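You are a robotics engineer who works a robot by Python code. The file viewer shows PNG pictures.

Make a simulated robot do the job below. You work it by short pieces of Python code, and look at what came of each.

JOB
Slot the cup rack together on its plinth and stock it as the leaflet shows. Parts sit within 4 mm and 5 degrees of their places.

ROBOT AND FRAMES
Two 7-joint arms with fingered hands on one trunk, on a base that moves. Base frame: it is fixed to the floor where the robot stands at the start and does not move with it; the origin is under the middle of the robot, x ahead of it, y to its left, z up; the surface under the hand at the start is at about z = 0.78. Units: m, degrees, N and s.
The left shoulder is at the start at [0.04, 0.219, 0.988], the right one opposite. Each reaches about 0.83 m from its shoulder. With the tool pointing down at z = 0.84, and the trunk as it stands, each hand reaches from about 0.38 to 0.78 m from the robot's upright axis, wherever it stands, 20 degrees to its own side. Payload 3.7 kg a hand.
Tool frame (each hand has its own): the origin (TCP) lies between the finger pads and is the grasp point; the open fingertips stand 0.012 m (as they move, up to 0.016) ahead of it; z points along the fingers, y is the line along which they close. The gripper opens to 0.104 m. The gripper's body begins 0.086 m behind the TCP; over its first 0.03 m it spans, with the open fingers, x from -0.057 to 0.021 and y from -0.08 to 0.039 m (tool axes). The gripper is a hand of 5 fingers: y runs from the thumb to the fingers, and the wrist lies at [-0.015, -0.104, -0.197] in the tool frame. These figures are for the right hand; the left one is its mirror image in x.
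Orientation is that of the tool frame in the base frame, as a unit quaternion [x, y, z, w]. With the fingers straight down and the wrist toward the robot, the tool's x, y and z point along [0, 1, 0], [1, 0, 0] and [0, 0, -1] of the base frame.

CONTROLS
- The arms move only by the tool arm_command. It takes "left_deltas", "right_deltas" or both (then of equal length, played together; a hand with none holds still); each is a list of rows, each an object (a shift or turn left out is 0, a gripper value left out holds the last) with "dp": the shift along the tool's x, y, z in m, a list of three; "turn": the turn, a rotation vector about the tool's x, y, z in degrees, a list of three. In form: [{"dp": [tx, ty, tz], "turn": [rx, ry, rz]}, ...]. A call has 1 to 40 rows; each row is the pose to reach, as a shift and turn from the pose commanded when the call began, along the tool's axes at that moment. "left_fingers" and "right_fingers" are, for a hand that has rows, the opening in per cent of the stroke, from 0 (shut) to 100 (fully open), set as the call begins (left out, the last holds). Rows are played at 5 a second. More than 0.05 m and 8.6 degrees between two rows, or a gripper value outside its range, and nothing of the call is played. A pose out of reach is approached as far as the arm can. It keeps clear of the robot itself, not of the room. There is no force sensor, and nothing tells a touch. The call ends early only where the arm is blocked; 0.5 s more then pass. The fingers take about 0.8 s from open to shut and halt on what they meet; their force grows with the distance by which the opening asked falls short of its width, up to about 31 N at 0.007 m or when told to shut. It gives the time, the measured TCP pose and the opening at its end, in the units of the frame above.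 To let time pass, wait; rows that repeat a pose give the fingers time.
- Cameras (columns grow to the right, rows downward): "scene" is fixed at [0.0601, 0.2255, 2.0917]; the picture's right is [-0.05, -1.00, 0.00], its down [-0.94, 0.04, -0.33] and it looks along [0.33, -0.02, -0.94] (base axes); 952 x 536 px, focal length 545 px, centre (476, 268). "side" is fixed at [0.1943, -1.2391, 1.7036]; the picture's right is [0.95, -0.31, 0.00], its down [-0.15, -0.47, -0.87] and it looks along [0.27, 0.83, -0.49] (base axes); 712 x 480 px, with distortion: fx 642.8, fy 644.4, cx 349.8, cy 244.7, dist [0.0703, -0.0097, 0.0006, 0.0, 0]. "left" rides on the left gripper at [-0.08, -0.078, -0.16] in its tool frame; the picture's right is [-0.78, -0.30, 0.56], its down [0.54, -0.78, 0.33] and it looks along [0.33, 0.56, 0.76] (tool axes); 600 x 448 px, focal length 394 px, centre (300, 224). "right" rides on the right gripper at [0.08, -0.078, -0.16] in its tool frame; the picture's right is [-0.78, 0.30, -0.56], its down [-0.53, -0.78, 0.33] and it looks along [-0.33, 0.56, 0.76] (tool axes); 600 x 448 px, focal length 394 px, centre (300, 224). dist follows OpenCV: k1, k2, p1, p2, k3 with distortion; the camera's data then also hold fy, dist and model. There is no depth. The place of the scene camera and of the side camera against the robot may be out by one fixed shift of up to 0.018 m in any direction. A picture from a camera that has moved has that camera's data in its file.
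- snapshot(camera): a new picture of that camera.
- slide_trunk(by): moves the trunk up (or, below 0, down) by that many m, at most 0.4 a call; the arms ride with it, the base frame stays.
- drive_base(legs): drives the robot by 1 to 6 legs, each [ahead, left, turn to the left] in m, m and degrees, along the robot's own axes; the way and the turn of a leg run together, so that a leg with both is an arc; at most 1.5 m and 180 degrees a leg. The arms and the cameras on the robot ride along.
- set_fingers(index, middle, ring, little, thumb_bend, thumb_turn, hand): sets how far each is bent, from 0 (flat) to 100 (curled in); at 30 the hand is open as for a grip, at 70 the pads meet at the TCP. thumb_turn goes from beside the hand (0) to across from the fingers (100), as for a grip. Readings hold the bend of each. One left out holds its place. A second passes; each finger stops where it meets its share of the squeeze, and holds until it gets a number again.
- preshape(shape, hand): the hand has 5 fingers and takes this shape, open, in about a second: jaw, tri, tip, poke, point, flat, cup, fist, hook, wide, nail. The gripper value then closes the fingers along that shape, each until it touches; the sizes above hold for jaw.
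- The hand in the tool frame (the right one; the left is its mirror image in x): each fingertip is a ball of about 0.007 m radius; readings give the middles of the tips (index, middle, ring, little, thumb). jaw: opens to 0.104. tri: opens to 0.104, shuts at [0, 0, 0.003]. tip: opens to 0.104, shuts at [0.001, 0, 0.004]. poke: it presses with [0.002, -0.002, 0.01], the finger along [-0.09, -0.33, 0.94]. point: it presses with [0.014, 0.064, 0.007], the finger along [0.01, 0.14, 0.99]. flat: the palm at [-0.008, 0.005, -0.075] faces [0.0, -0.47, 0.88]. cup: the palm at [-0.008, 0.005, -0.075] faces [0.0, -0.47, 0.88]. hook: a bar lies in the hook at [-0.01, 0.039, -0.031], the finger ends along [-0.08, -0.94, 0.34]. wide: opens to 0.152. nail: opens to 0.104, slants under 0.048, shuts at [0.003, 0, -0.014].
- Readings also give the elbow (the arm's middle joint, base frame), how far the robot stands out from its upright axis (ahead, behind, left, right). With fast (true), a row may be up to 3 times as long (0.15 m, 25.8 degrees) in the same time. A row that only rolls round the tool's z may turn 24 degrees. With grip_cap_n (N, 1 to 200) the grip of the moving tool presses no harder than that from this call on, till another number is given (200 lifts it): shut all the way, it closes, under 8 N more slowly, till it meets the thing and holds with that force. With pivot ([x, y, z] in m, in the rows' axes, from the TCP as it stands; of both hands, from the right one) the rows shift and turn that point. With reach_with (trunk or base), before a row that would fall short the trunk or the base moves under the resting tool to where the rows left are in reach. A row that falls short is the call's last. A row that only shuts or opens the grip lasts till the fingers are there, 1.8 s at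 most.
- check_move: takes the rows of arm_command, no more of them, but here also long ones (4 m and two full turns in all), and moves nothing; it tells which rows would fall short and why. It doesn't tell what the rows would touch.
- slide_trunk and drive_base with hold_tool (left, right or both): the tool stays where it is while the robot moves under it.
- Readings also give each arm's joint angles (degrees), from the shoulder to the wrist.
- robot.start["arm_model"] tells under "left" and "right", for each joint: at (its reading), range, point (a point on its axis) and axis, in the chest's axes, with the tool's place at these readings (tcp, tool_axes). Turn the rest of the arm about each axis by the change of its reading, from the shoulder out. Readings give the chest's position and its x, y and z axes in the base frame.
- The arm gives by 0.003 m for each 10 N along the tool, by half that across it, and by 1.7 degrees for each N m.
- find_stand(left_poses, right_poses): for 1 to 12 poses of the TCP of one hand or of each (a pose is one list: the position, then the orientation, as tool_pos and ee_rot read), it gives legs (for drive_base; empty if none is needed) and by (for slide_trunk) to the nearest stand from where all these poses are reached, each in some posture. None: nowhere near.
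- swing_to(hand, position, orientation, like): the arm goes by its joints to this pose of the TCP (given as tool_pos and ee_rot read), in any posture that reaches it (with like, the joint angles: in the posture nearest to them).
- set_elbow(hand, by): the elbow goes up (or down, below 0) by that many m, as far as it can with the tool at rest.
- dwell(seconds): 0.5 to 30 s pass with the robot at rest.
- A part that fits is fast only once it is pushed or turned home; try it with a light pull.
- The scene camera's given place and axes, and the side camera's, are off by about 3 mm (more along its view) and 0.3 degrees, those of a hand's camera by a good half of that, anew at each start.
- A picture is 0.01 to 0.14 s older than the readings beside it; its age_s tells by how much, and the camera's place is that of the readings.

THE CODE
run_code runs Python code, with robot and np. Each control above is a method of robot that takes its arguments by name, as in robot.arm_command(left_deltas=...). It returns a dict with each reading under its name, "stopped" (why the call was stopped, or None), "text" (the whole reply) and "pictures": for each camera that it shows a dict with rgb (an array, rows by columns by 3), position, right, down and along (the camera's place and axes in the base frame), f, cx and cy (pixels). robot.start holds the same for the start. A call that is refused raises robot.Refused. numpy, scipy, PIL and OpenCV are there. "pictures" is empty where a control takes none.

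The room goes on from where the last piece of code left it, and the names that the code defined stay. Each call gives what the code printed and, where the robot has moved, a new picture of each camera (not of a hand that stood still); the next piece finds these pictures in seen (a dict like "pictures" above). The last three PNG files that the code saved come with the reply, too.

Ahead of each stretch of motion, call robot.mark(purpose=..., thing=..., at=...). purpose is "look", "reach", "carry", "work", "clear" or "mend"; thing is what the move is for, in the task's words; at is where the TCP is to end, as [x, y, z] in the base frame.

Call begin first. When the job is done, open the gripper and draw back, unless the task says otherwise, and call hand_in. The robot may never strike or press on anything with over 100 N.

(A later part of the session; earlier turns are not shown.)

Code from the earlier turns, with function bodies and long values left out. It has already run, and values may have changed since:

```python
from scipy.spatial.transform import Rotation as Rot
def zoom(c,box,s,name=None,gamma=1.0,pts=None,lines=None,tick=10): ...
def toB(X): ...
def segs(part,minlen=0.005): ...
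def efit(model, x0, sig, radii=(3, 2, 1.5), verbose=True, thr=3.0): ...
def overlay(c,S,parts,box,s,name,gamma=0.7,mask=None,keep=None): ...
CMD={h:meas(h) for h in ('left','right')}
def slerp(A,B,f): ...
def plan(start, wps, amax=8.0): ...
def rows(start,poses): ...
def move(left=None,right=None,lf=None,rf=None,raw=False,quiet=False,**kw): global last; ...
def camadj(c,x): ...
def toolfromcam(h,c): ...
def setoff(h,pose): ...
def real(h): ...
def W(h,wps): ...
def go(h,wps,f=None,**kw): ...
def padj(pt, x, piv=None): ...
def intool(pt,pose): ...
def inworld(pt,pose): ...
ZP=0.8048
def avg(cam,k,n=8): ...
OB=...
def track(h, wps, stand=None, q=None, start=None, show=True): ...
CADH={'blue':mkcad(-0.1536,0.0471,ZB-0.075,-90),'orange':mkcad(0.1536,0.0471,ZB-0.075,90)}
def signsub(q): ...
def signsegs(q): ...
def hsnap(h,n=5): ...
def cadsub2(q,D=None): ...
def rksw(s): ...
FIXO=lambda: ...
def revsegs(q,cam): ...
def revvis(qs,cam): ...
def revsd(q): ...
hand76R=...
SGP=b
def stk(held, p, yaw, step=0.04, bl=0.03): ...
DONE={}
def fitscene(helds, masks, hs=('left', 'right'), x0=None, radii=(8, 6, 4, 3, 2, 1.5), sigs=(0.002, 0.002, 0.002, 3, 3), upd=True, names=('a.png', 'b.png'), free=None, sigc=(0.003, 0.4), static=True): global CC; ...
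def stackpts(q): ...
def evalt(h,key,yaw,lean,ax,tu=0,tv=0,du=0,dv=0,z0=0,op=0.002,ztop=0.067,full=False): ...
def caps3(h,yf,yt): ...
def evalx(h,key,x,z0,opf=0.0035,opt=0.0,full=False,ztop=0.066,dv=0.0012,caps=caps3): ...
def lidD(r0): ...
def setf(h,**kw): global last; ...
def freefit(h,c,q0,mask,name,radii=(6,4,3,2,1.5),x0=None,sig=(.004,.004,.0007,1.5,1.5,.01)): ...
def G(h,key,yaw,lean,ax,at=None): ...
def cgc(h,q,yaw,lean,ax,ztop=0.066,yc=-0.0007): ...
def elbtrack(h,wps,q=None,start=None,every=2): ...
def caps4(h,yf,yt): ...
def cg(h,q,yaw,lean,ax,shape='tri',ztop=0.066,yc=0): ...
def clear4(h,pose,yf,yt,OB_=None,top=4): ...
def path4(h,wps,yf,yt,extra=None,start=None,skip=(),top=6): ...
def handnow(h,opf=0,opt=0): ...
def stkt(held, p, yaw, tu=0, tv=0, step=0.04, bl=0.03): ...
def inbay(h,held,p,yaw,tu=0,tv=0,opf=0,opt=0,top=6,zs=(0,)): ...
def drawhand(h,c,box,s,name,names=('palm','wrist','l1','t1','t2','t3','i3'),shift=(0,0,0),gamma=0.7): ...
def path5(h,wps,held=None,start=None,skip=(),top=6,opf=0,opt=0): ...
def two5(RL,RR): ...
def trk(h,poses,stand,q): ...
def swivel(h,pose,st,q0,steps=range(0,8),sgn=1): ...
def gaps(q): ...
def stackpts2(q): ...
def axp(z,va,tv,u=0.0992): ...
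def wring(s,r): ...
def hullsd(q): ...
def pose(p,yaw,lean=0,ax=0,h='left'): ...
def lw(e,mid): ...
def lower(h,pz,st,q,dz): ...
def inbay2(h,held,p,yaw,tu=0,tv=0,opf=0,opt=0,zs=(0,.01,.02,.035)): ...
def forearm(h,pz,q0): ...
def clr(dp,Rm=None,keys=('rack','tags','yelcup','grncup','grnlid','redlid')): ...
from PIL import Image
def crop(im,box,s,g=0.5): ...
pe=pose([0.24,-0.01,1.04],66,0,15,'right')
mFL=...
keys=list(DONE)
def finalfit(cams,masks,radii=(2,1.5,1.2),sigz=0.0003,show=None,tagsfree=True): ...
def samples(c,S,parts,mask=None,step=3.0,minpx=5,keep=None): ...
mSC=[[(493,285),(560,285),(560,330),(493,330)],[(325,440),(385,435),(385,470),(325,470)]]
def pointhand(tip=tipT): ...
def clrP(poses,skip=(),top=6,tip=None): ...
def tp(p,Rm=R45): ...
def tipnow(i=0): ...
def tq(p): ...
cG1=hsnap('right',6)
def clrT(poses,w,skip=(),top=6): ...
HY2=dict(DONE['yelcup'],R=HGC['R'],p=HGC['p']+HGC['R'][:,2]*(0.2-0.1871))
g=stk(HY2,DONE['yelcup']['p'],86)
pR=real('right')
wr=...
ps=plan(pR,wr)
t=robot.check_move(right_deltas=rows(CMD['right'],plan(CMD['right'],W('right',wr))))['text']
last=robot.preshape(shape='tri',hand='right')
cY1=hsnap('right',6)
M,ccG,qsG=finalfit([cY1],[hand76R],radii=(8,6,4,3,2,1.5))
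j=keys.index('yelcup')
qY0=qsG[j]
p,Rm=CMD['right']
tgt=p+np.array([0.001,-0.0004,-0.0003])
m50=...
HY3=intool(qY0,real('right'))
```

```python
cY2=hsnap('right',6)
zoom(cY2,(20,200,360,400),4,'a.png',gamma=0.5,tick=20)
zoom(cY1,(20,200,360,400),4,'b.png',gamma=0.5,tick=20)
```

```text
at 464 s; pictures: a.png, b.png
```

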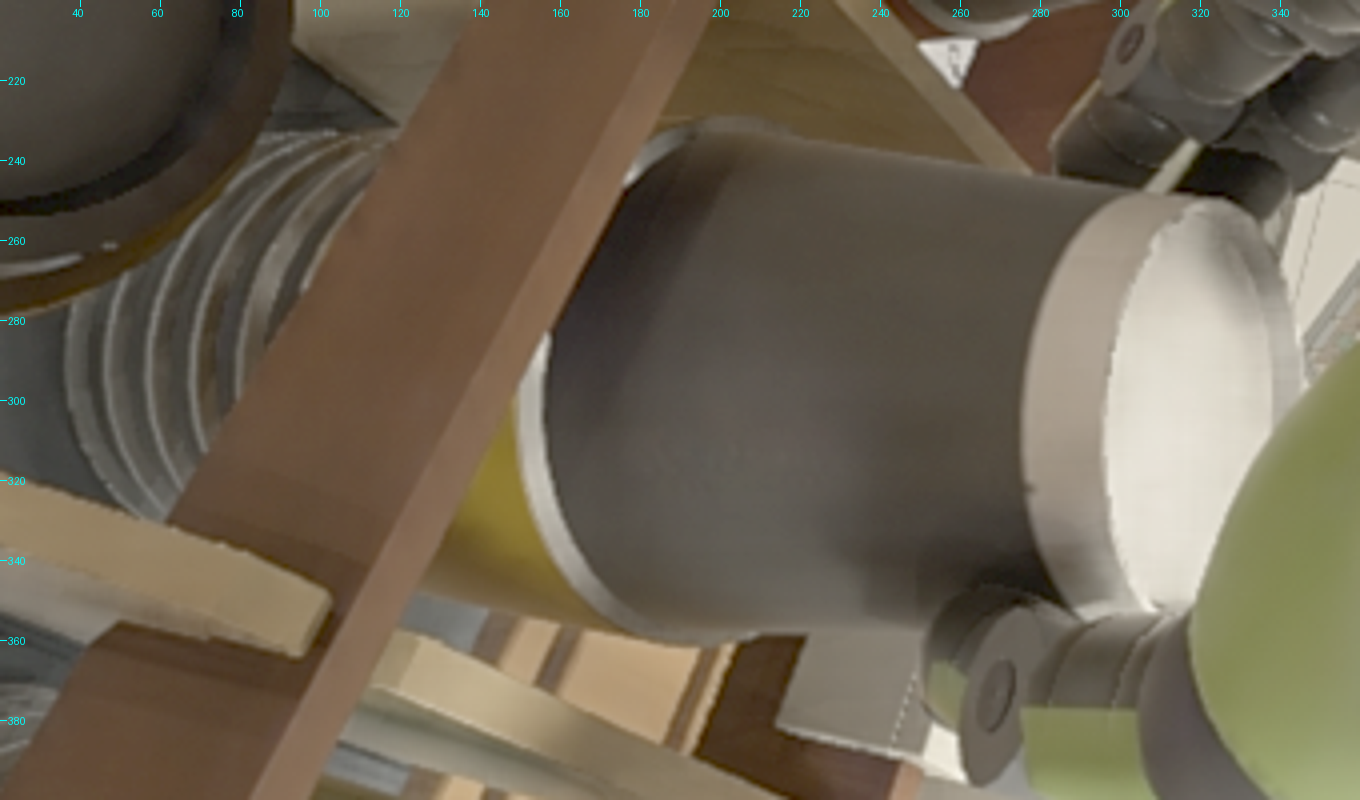

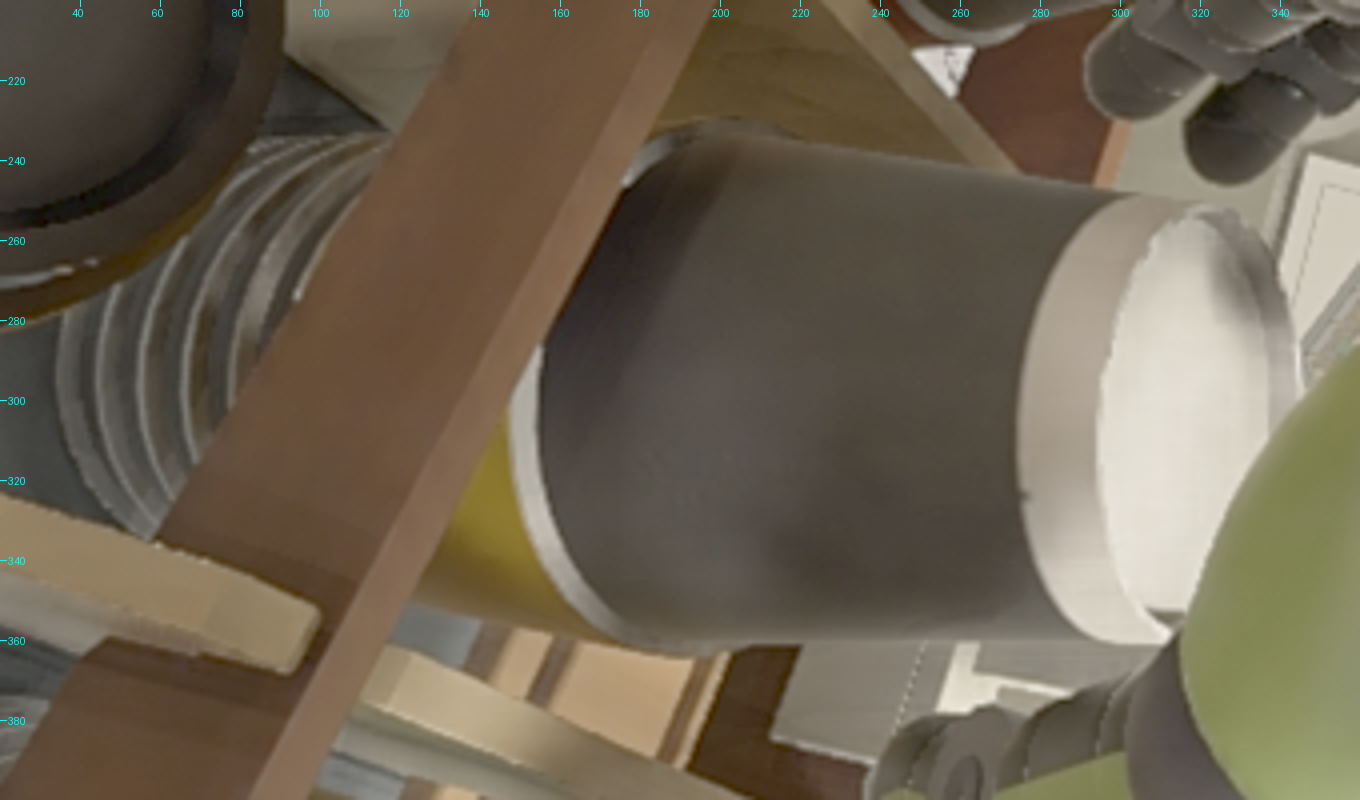

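```python
mYC=[[(600,250),(450,135),(385,135),(330,165),(295,195),(278,235),(283,243),(305,244),(330,246),(345,262),(385,250),(345,290),(318,345),(290,348),(262,342),(236,365),(232,400),(250,428),(345,428),(425,365),(460,448),(600,448)]]
def cupfit(c,q0,x0=None,radii=(5,3,2,1.5),name=None,sigs=(.003,.003,.003,1.5,1.5)):
    oth=[q for k,q in DONE.items() if k!='yelcup']
    def get(x): return camadj(c,x[:6]),padj(q0,np.r_[x[6:11],0],(0,0,0))
    def model(x):
        cc,q=get(x); rk=rksw(x[-1]); S=np.concatenate([revsegs(q,cc)]+[segs(p) for p in rk]+[signsegs(SGP)]); vis=revvis([q]+oth,cc)
        return [(cc,S,rk+FIXO()+signsub(SGP),mYC,lambda X,I:vis(X,I))]
    xx=np.zeros(12)
    if x0 is not None: xx[6:11]=x0
    x,sd=efit(model,xx,[.002]*3+[.15]*3+list(sigs)+[.1],radii=radii); cc,q=get(x); M=model(x)[0]
    if name: overlay(*M[:3],(0,130,400,448),3,name,keep=M[4],mask=M[3],gamma=0.5)
    top=q['p']+q['R'][:,2]*0.17
    print('bottom',np.round(q['p'],4),'axis',np.round(np.degrees(q['R'][:2,2]),2),'grip pt',np.round(top,4),'sd',np.round(sd[6:9]*1000,1),np.round(sd[9:11],2),'sway',round(x[-1],2))
    return cc,q
cc1,qA=cupfit(cY1,qY0)
cc2_,qB=cupfit(cY2,qY0,name='a.png')
```

```text
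n,med [(1504, 0.21)]
bottom [-0.003   0.0479  0.8028] axis [0.03 0.23] grip pt [-0.0029  0.0486  0.9728] sd [0.1 0.2 0.2] [0.07 0.06] sway 0.18
n,med [(1496, 0.21)]
bottom [-0.0033  0.048   0.802 ] axis [0.28 0.59] grip pt [-0.0025  0.0497  0.972 ] sd [0.1 0.2 0.2] [0.07 0.07] sway 0.19
at 464 s; pictures: a.png
```

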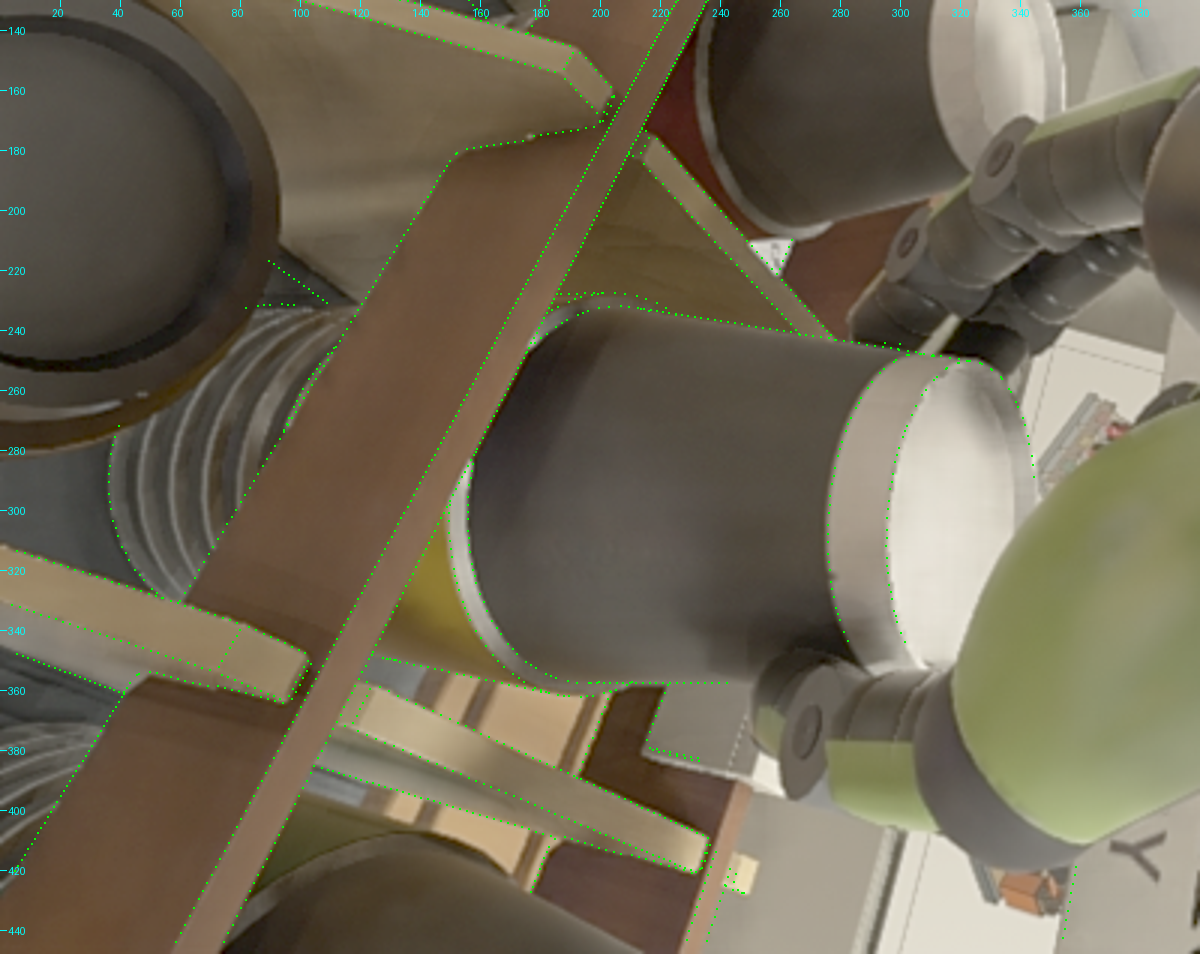

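```python
setoff('right',toolfromcam('right',cc2_)); HY3=intool(qB,real('right')); pG=CMD['right'][0].copy(); rG=real('right')[0].copy()
p,Rm=CMD['right']; RW=[(p+np.array(d),Rm) for d in ([0.0003,0,0.0025],[0.002,-0.0002,0.0035],[0.0032,-0.0004,0.0032])]
robot.mark(purpose='mend',thing='yellow cup stack',at=[float(x) for x in toB(RW[-1][0])])
move(right=RW,raw=True)
cY3=hsnap('right',6); cc3_,qC=cupfit(cY3,inworld(HY3,real('right')),name='a.png')
print('hand moved',np.round((toolfromcam('right',cc3_)[0]-rG)*1000,1))
```

```text
off right [-0.3  2.9 -3.3] [-0.14 -0.05  0.21]
rows 3
t 465.3 stopped None
right p [-0.0018  0.0426  0.9791] err mm [-2.8  0.3 -1.3] deg [0.05 0.01 0.29] w 0.0478 bend [52.0, 52.0, 100.0, 100.0, 52.0, 100.0] q [ 78.  21. -89. 102.  46. -55.   6.] elb [ 0.39 -0.06  1.17]
n,med [(1499, 0.22)]
bottom [-0.0004  0.0485  0.8045] axis [0.32 0.19] grip pt [0.0006 0.049  0.9745] sd [0.2 0.2 0.2] [0.07 0.07] sway 0.21
hand moved [ 3.1 -0.6  2.4]
at 469 s; pictures: scene, right, side, a.png
```

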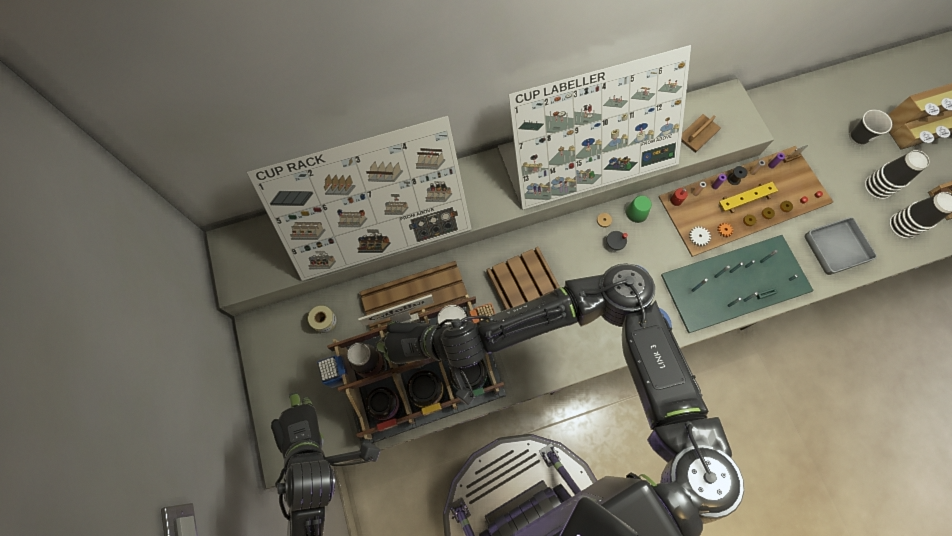

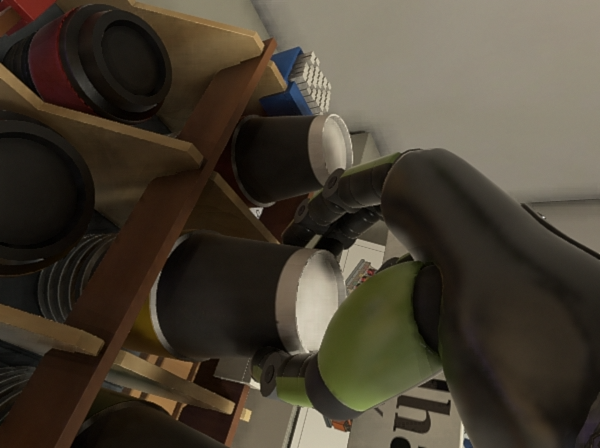

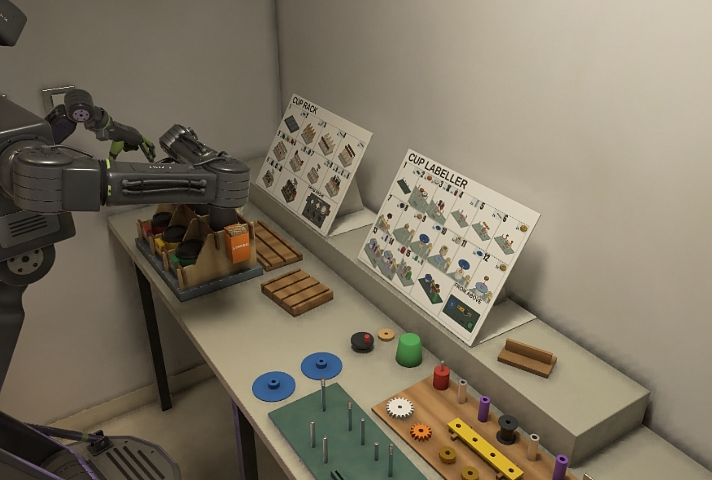

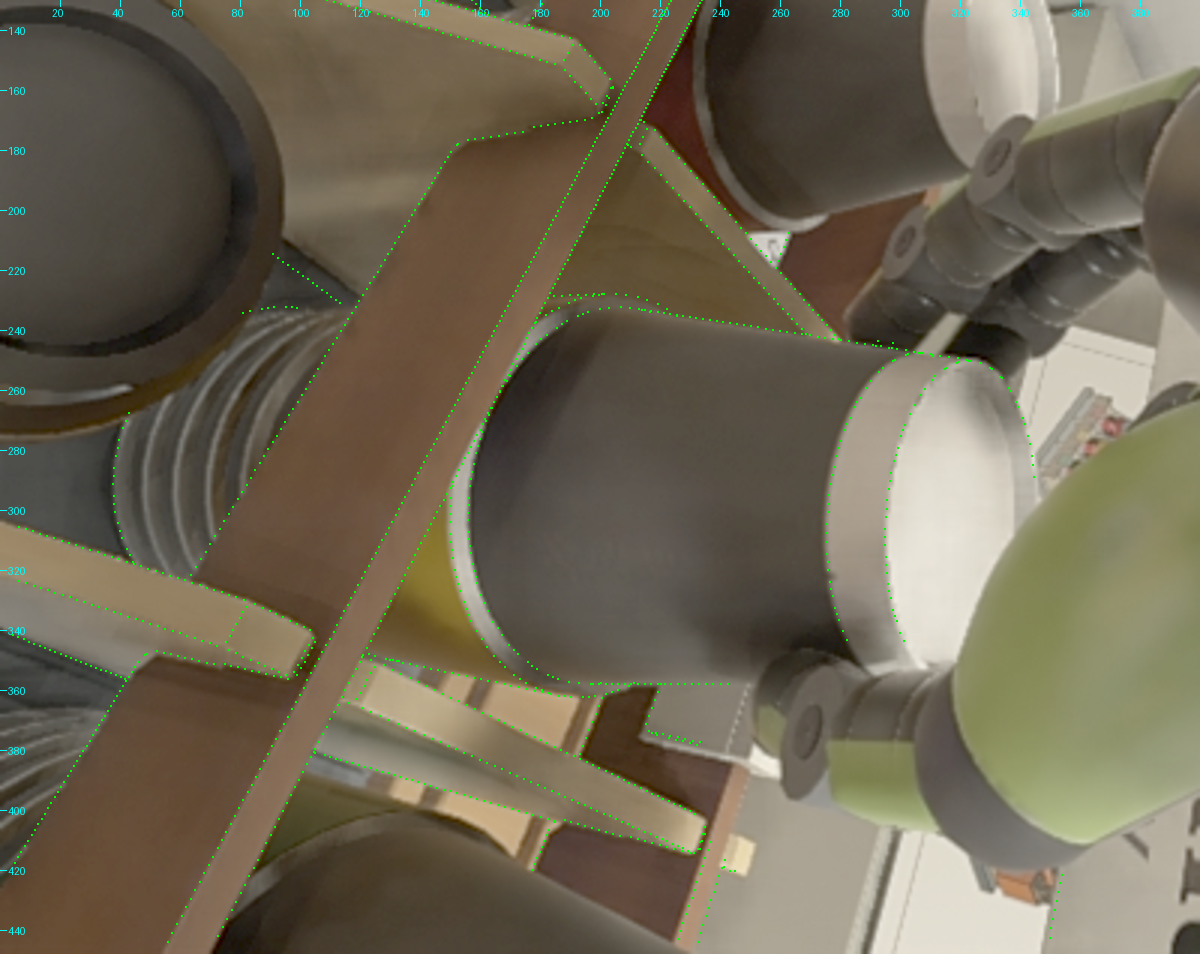

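```python
p,Rm=CMD['right']; t1=p+np.array([0,-0.0002,-0.0018]); t2=np.r_[p[0],p[1]-0.0003,pG[2]-0.0005]
robot.mark(purpose='mend',thing='yellow cup stack',at=[float(x) for x in toB(t2)])
move(right=[(t1,Rm),(t2,Rm)],raw=True)
cY4=hsnap('right',4); cc4_,qD=cupfit(cY4,dict(qC,p=np.r_[qC['p'][:2],0.802]))
if abs(qD['p'][2]-qB['p'][2])<0.0012 and abs(qD['p'][0])<0.0015:
    robot.mark(purpose='clear',thing='yellow cup stack',at=[float(x) for x in toB(t2)])
    move(right=[(t2,Rm)],raw=True,rf=72)
    cY5=hsnap('right',6); cc5_,qE=cupfit(cY5,dict(qD,R=np.eye(3)),name='a.png')
```

```text
rows 2
t 471.5 stopped None
right p [-0.0007  0.0423  0.9765] err mm [-1.7  0.3 -0.2] deg [0.16 0.01 0.18] w 0.0478 bend [52.0, 52.0, 100.0, 100.0, 52.0, 100.0] q [ 77.  21. -89. 102.  46. -55.   6.] elb [ 0.39 -0.06  1.17]
n,med [(1477, 0.2)]
bottom [-0.0001  0.0496  0.802 ] axis [ 0.18 -0.  ] grip pt [0.0004 0.0496 0.972 ] sd [0.2 0.2 0.2] [0.07 0.07] sway 0.21
rows 1
t 475.9 stopped None
right p [-0.0004  0.0424  0.9753] err mm [-1.4  0.4 -1.4] deg [ 0.03 -0.1   0.26] w 0.0751 bend [41.0, 41.0, 96.0, 96.0, 41.0, 99.0] q [ 77.  21. -89. 102.  46. -55.   6.] elb [ 0.39 -0.06  1.17]
n,med [(1508, 0.21)]
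bottom [0.0005 0.049  0.8026] axis [0.04 0.28] grip pt [0.0006 0.0498 0.9726] sd [0.2 0.1 0.2] [0.07 0.07] sway 0.22
at 480 s; pictures: scene, right, side, a.png
```

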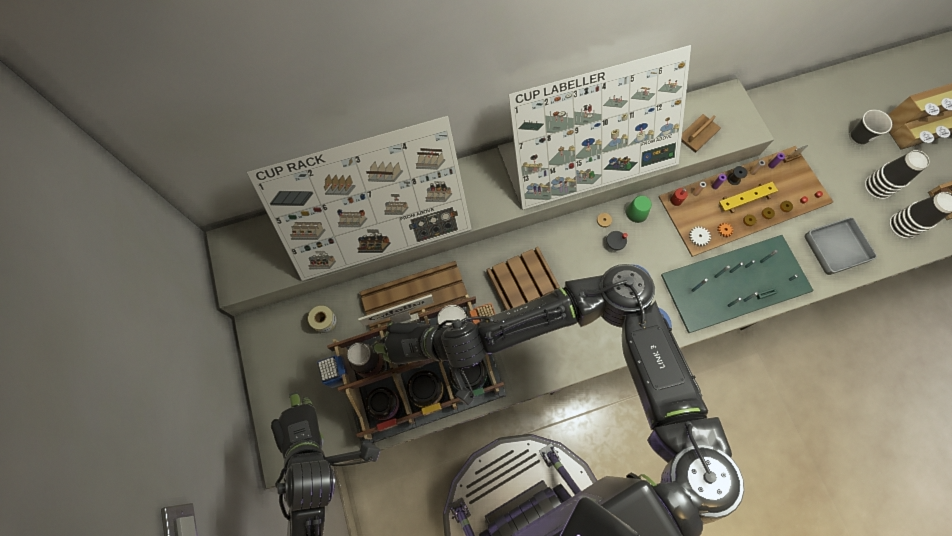

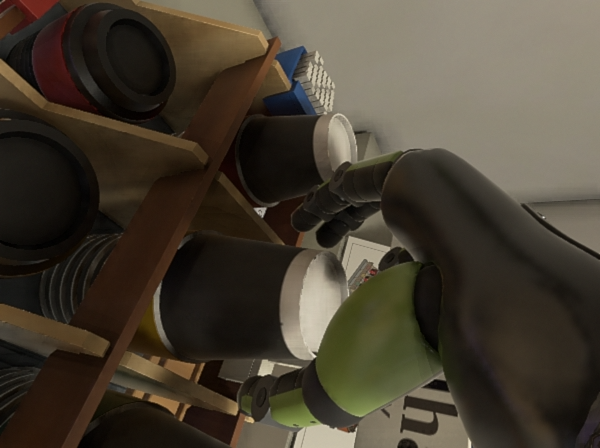

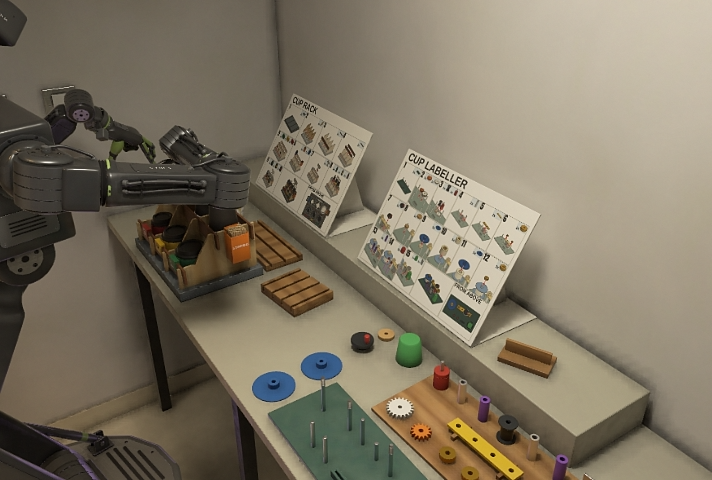

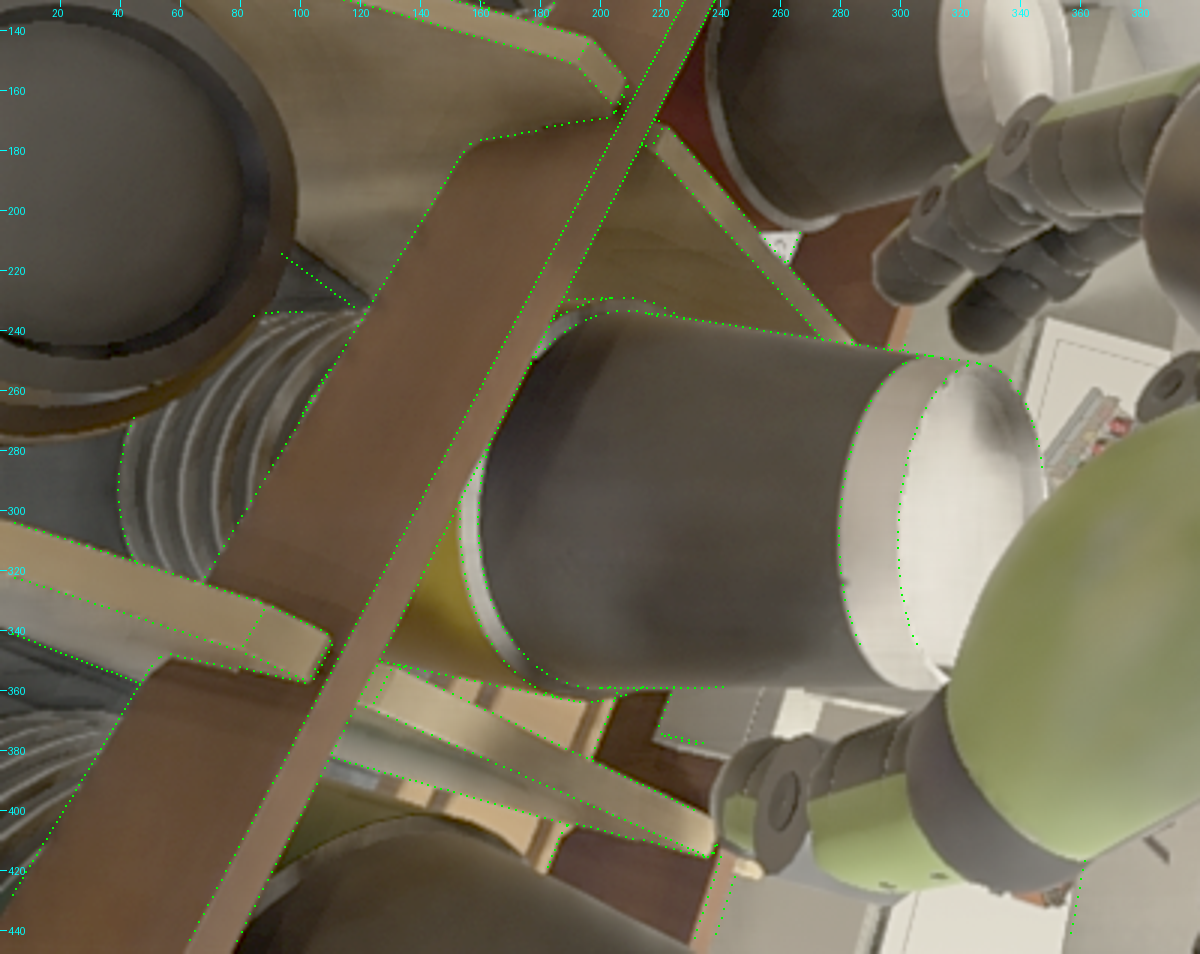

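```python
setoff('right',toolfromcam('right',cc5_)); DONE['yelcup']['p']=np.array([0.0002,0.0482,ZP]); OB['yelcup']=revsd(DONE['yelcup'])
pR=real('right')
wr=[(pR[0]+np.array([0,-0.03,0.028]),pR[1],0.015,0.015),(np.array([0.03,-0.035,1.05]),slerp(pR[1],pe[1],0.15),0.035,0.04),(np.array([0.14,-0.04,1.06]),slerp(pR[1],pe[1],0.6),0.04,0.05),(pe[0]+np.array([0.01,-0.01,0.01]),pe[1],0.04,0)]
ps=plan(pR,wr); clrT(ps,0.075); track('right',wr)
t=robot.check_move(right_deltas=rows(CMD['right'],plan(CMD['right'],W('right',wr))))['text']; print(t[:60])
assert 'every row is in reach' in t
robot.mark(purpose='clear',thing='cup rack',at=[float(x) for x in toB(wr[-1][0])])
go('right',wr)
cZ=hsnap('right',8); cZL=hsnap('left',6); cZS=avg('scene','sc',12)
mZ=[[(600,240),(450,135),(385,135),(330,160),(290,195),(288,228),(330,250),(385,228),(350,265),(300,350),(255,365),(225,385),(222,430),(240,448),(600,448)]]
M,ccZ,qsZ=finalfit([cZ,cZL,cZS],[mZ,mFL,mSC],radii=(4,3,2,1.5,1.2),sigz=0.0006)
overlay(*M[0][:3],(0,0,400,350),3,'a.png',keep=M[0][4],mask=M[0][3],gamma=0.55)
overlay(*M[2][:3],(310,280,520,450),6,'b.png',keep=M[2][4],mask=M[2][3],gamma=0.55)
```

```text
off right [-0.3  2.6 -3.6] [-0.16  0.01  0.21]
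12 rows [(8.5, 'yelcup', 'm3', 0), (15.5, 'grncup', 't3', 0), (25.1, 'sign', 'l1', 0), (32.4, 'redcup', 'm2', 0), (40.0, 'rack', 'i3', 0), (98.4, 'orange', 't3', 0)]
right q [ 71.  78. -74. 129.  92. -39.  -9.] err 0.0 margin 11 elbow [ 0.64 -0.23  1.21] min u 0.392 min z 1.171
every row is in reach
right fingertips at the last pose, as 
rows 12
t 485.7 stopped None
right p [ 0.2496 -0.0218  1.052 ] err mm [-0.7  0.8 -1.6] deg [-0.07  0.07  0.25] w 0.0751 bend [41.0, 41.0, 95.0, 96.0, 41.0, 99.0] q [ 70.  78. -73. 129.  92. -39.  -8.] elb [ 0.64 -0.23  1.21]
n,med [(2407, 0.25), (1389, 0.16), (3374, 0.29)]
redcup off mm [-2.2  0.  -0.2] sd [0.1 0.1 0.1]
grncup off mm [ 0.2 -0.9 -0. ] sd [0.2 0.1 0.2]
yelcup off mm [ 0.5  1.2 -0.5] sd [0.2 0.1 0.2]
grnlid off mm [1.  0.8 1.3] sd [0.1 0.1 0.2]
redlid off mm [1.6 0.1 1.3] sd [0.1 0.1 0.1]
yellid off mm [-1.  -0.3  0.7] sd [0.2 0.1 0.2]
tags [[0.0002, -0.0942, 0.8393], [0.1002, -0.0942, 0.8388], [-0.1003, -0.0942, 0.8393]] sway -0.06 cam [-0.0007 -0.0008  0.0005  0.0723 -0.2181 -0.0542  0.0037 -0.0029  0.0007  0.0716  0.074   0.1016 -0.0031  0.0011 -0.0009 -0.1635 -0.0957 -0.1017]
at 503 s; pictures: scene, right, side, a.png, b.png
```

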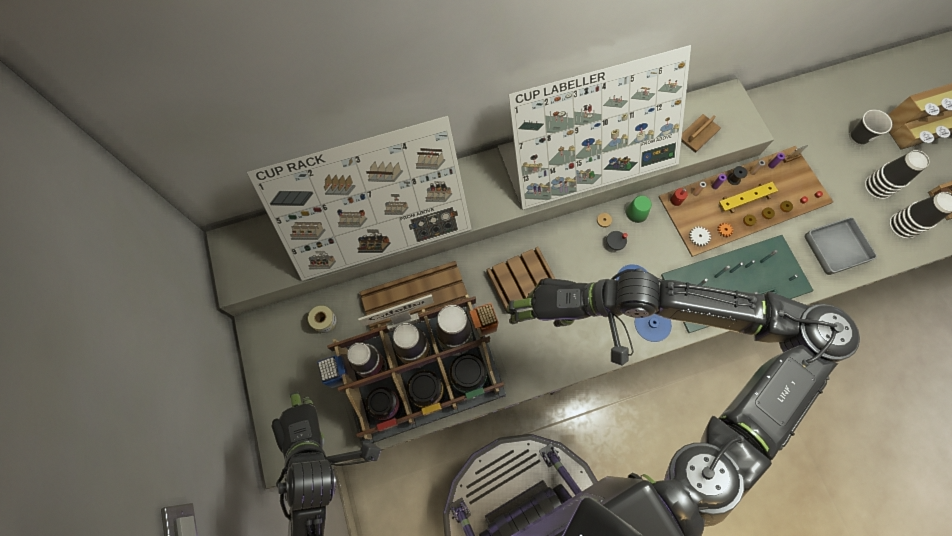

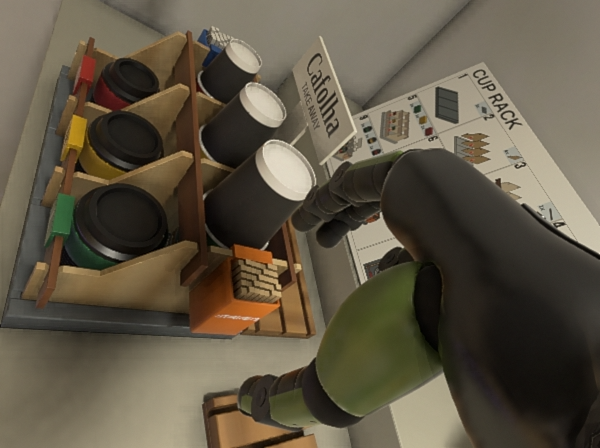

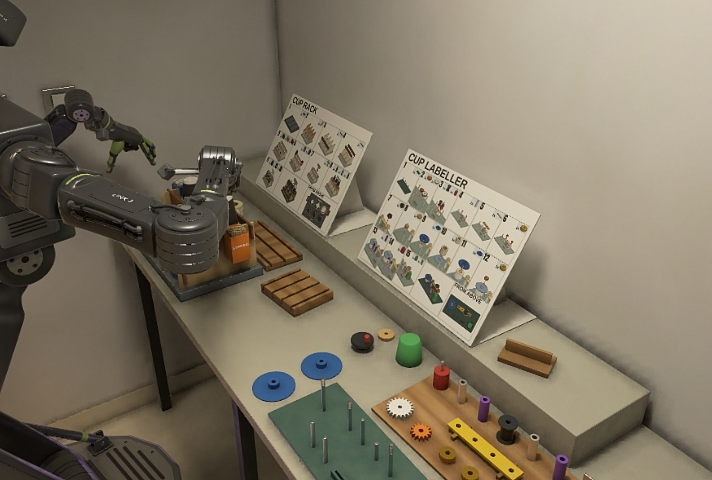

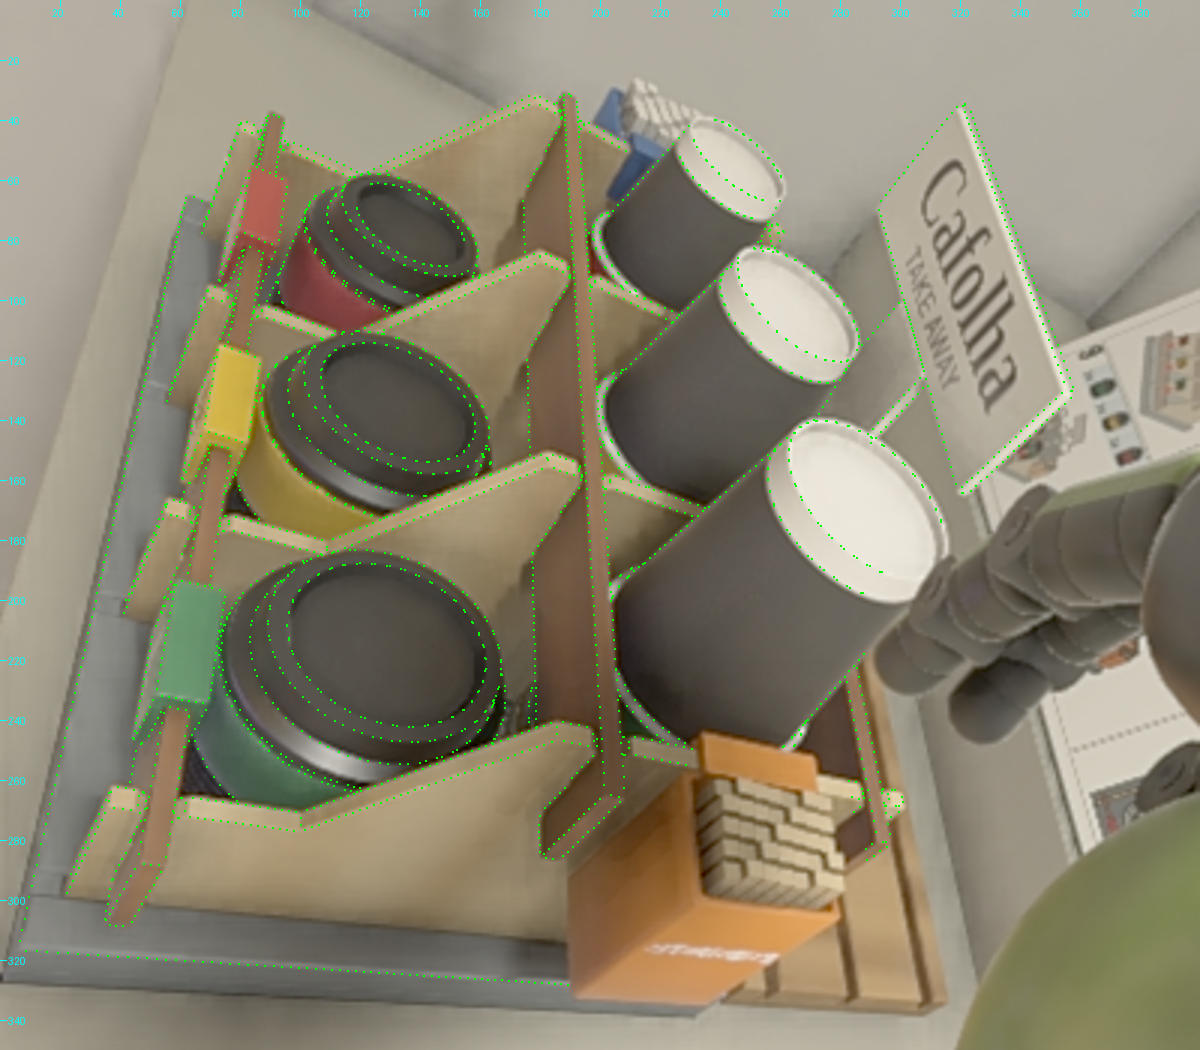

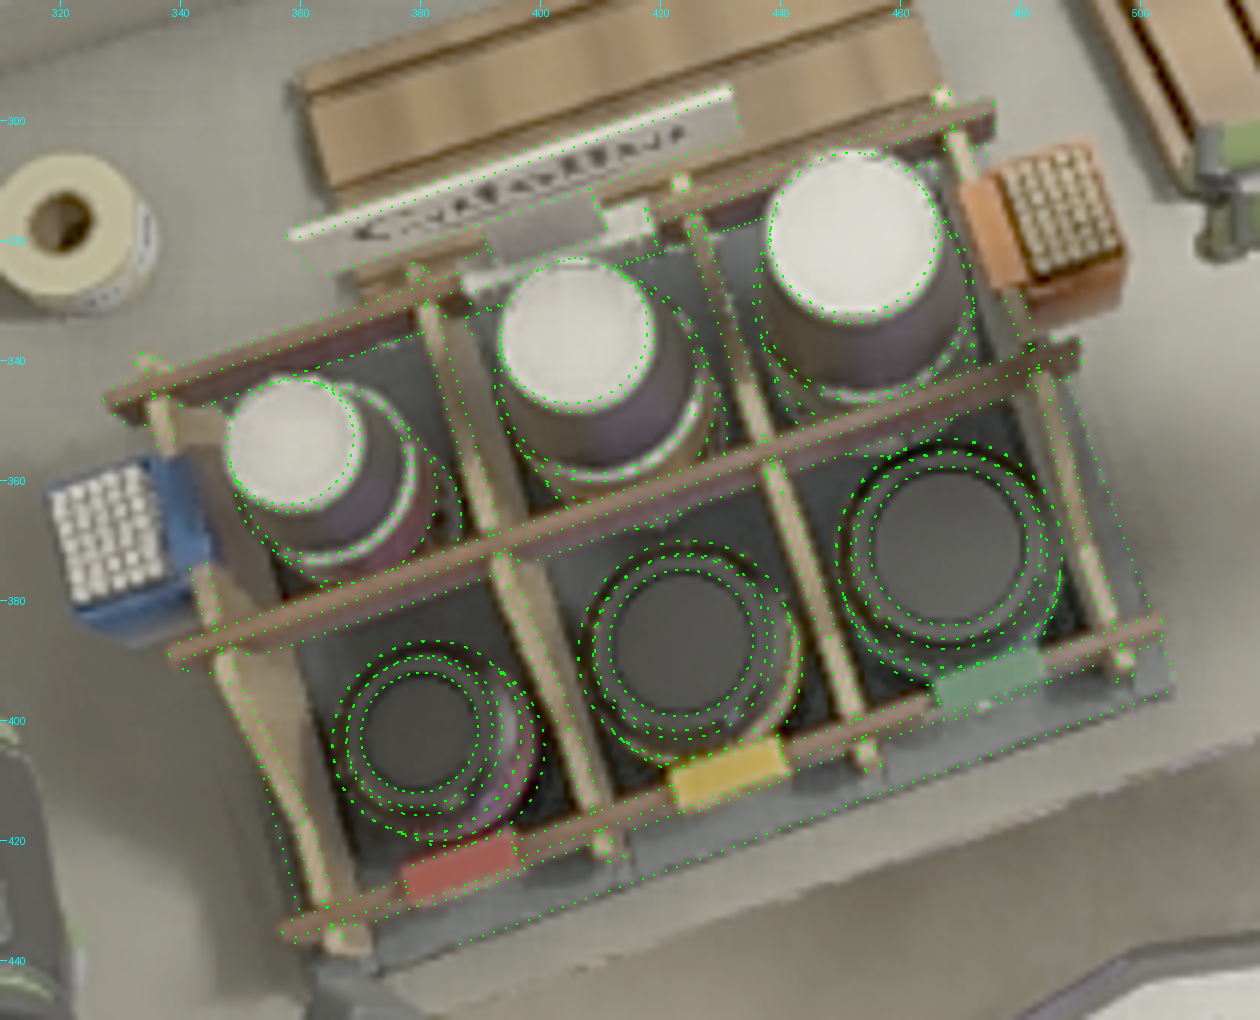

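```python
print({k:(np.round(v['p'],4).tolist(),np.round(Rot.from_matrix(v['R']).as_euler('xyz',degrees=True),1).tolist()) for k,v in CADH.items()})
SC_=np.concatenate([segs(p) for k in ('blue','orange') for p in cadsub2(CADH[k])])
parts=rksw(0)+FIXO()
overlay(ccZ[0],SC_,parts,(170,220,310,345),5,'t1.png',gamma=0.55); overlay(ccZ[1],SC_,parts,(330,50,470,200),4,'t2.png',gamma=0.55)
A=Image.open('t1.png'); B=Image.open('t2.png'); im=Image.new('RGB',(A.width+B.width,max(A.height,B.height))); im.paste(A,(0,0)); im.paste(B,(A.width,0)); im.save('a.png')
import os; os.remove('t1.png'); os.remove('t2.png')
s0_=robot.start['pictures']['scene']['rgb']
Image.fromarray(np.vstack([s0_,cZS['rgb']])).save('b.png')
zoom(cG1,(495,45,600,150),8,'c.png',gamma=0.7)
```

```text
{'blue': ([-0.1536, 0.0471, 0.8569], [0.0, 0.0, -90.0]), 'orange': ([0.1536, 0.0471, 0.8569], [0.0, 0.0, 90.0])}
at 503 s; pictures: a.png, b.png, c.png
```

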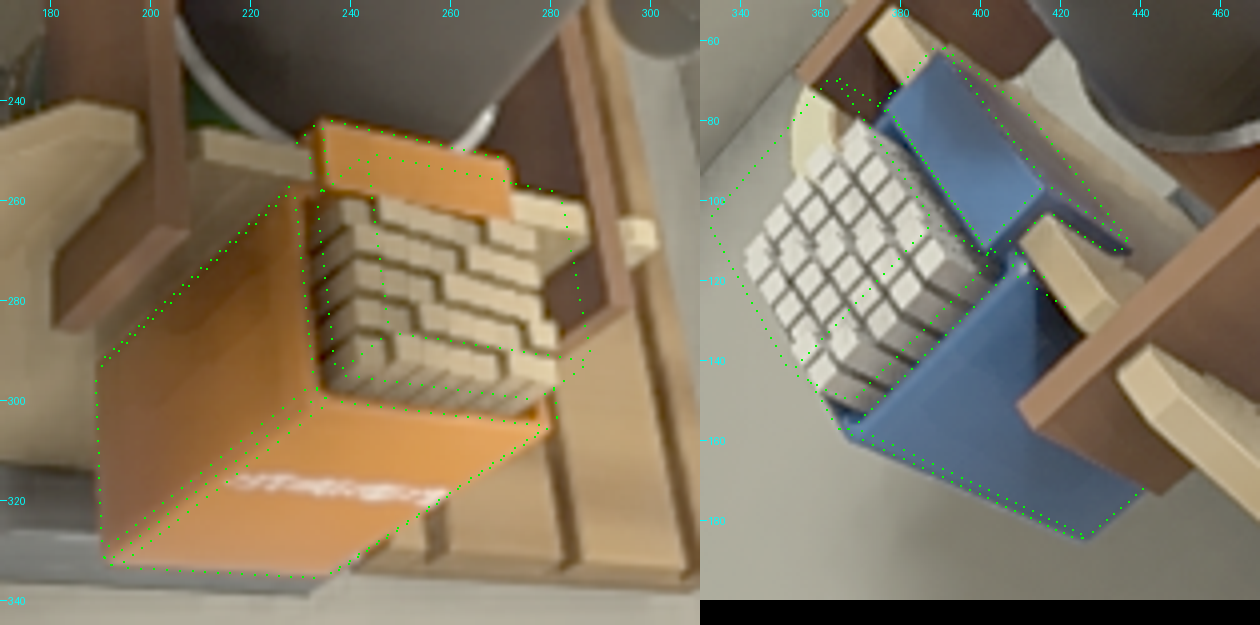

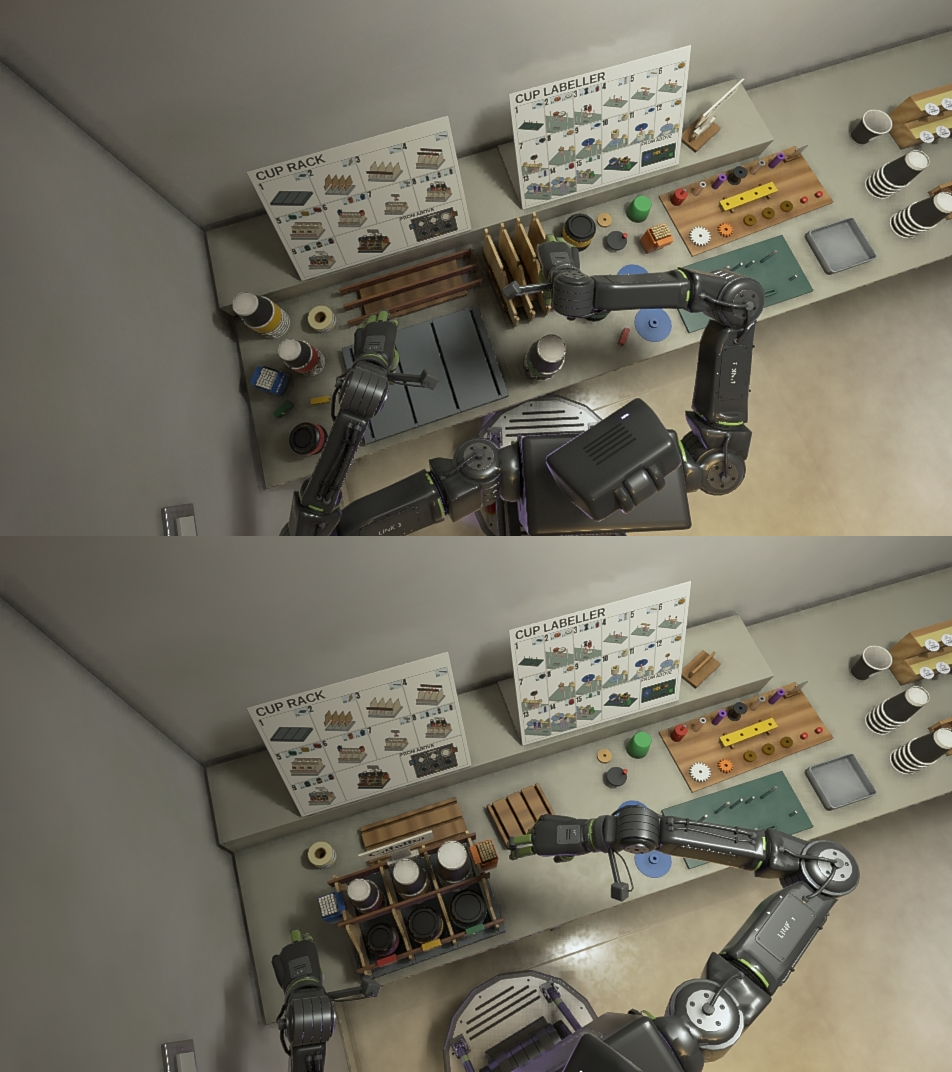

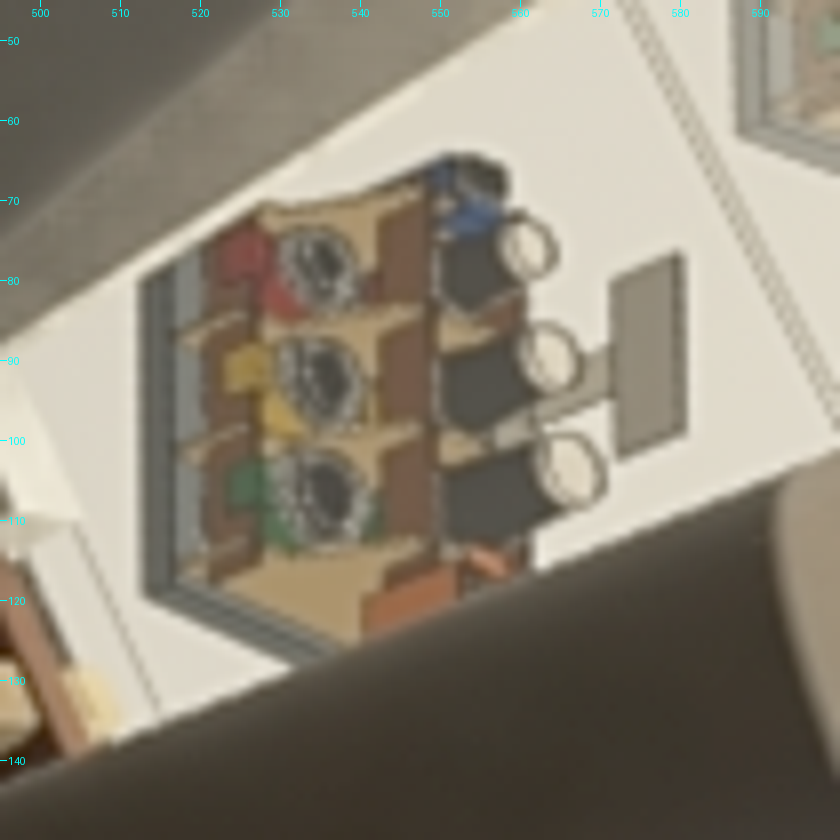

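Request:
hand_in()

```text
Handed in.
```

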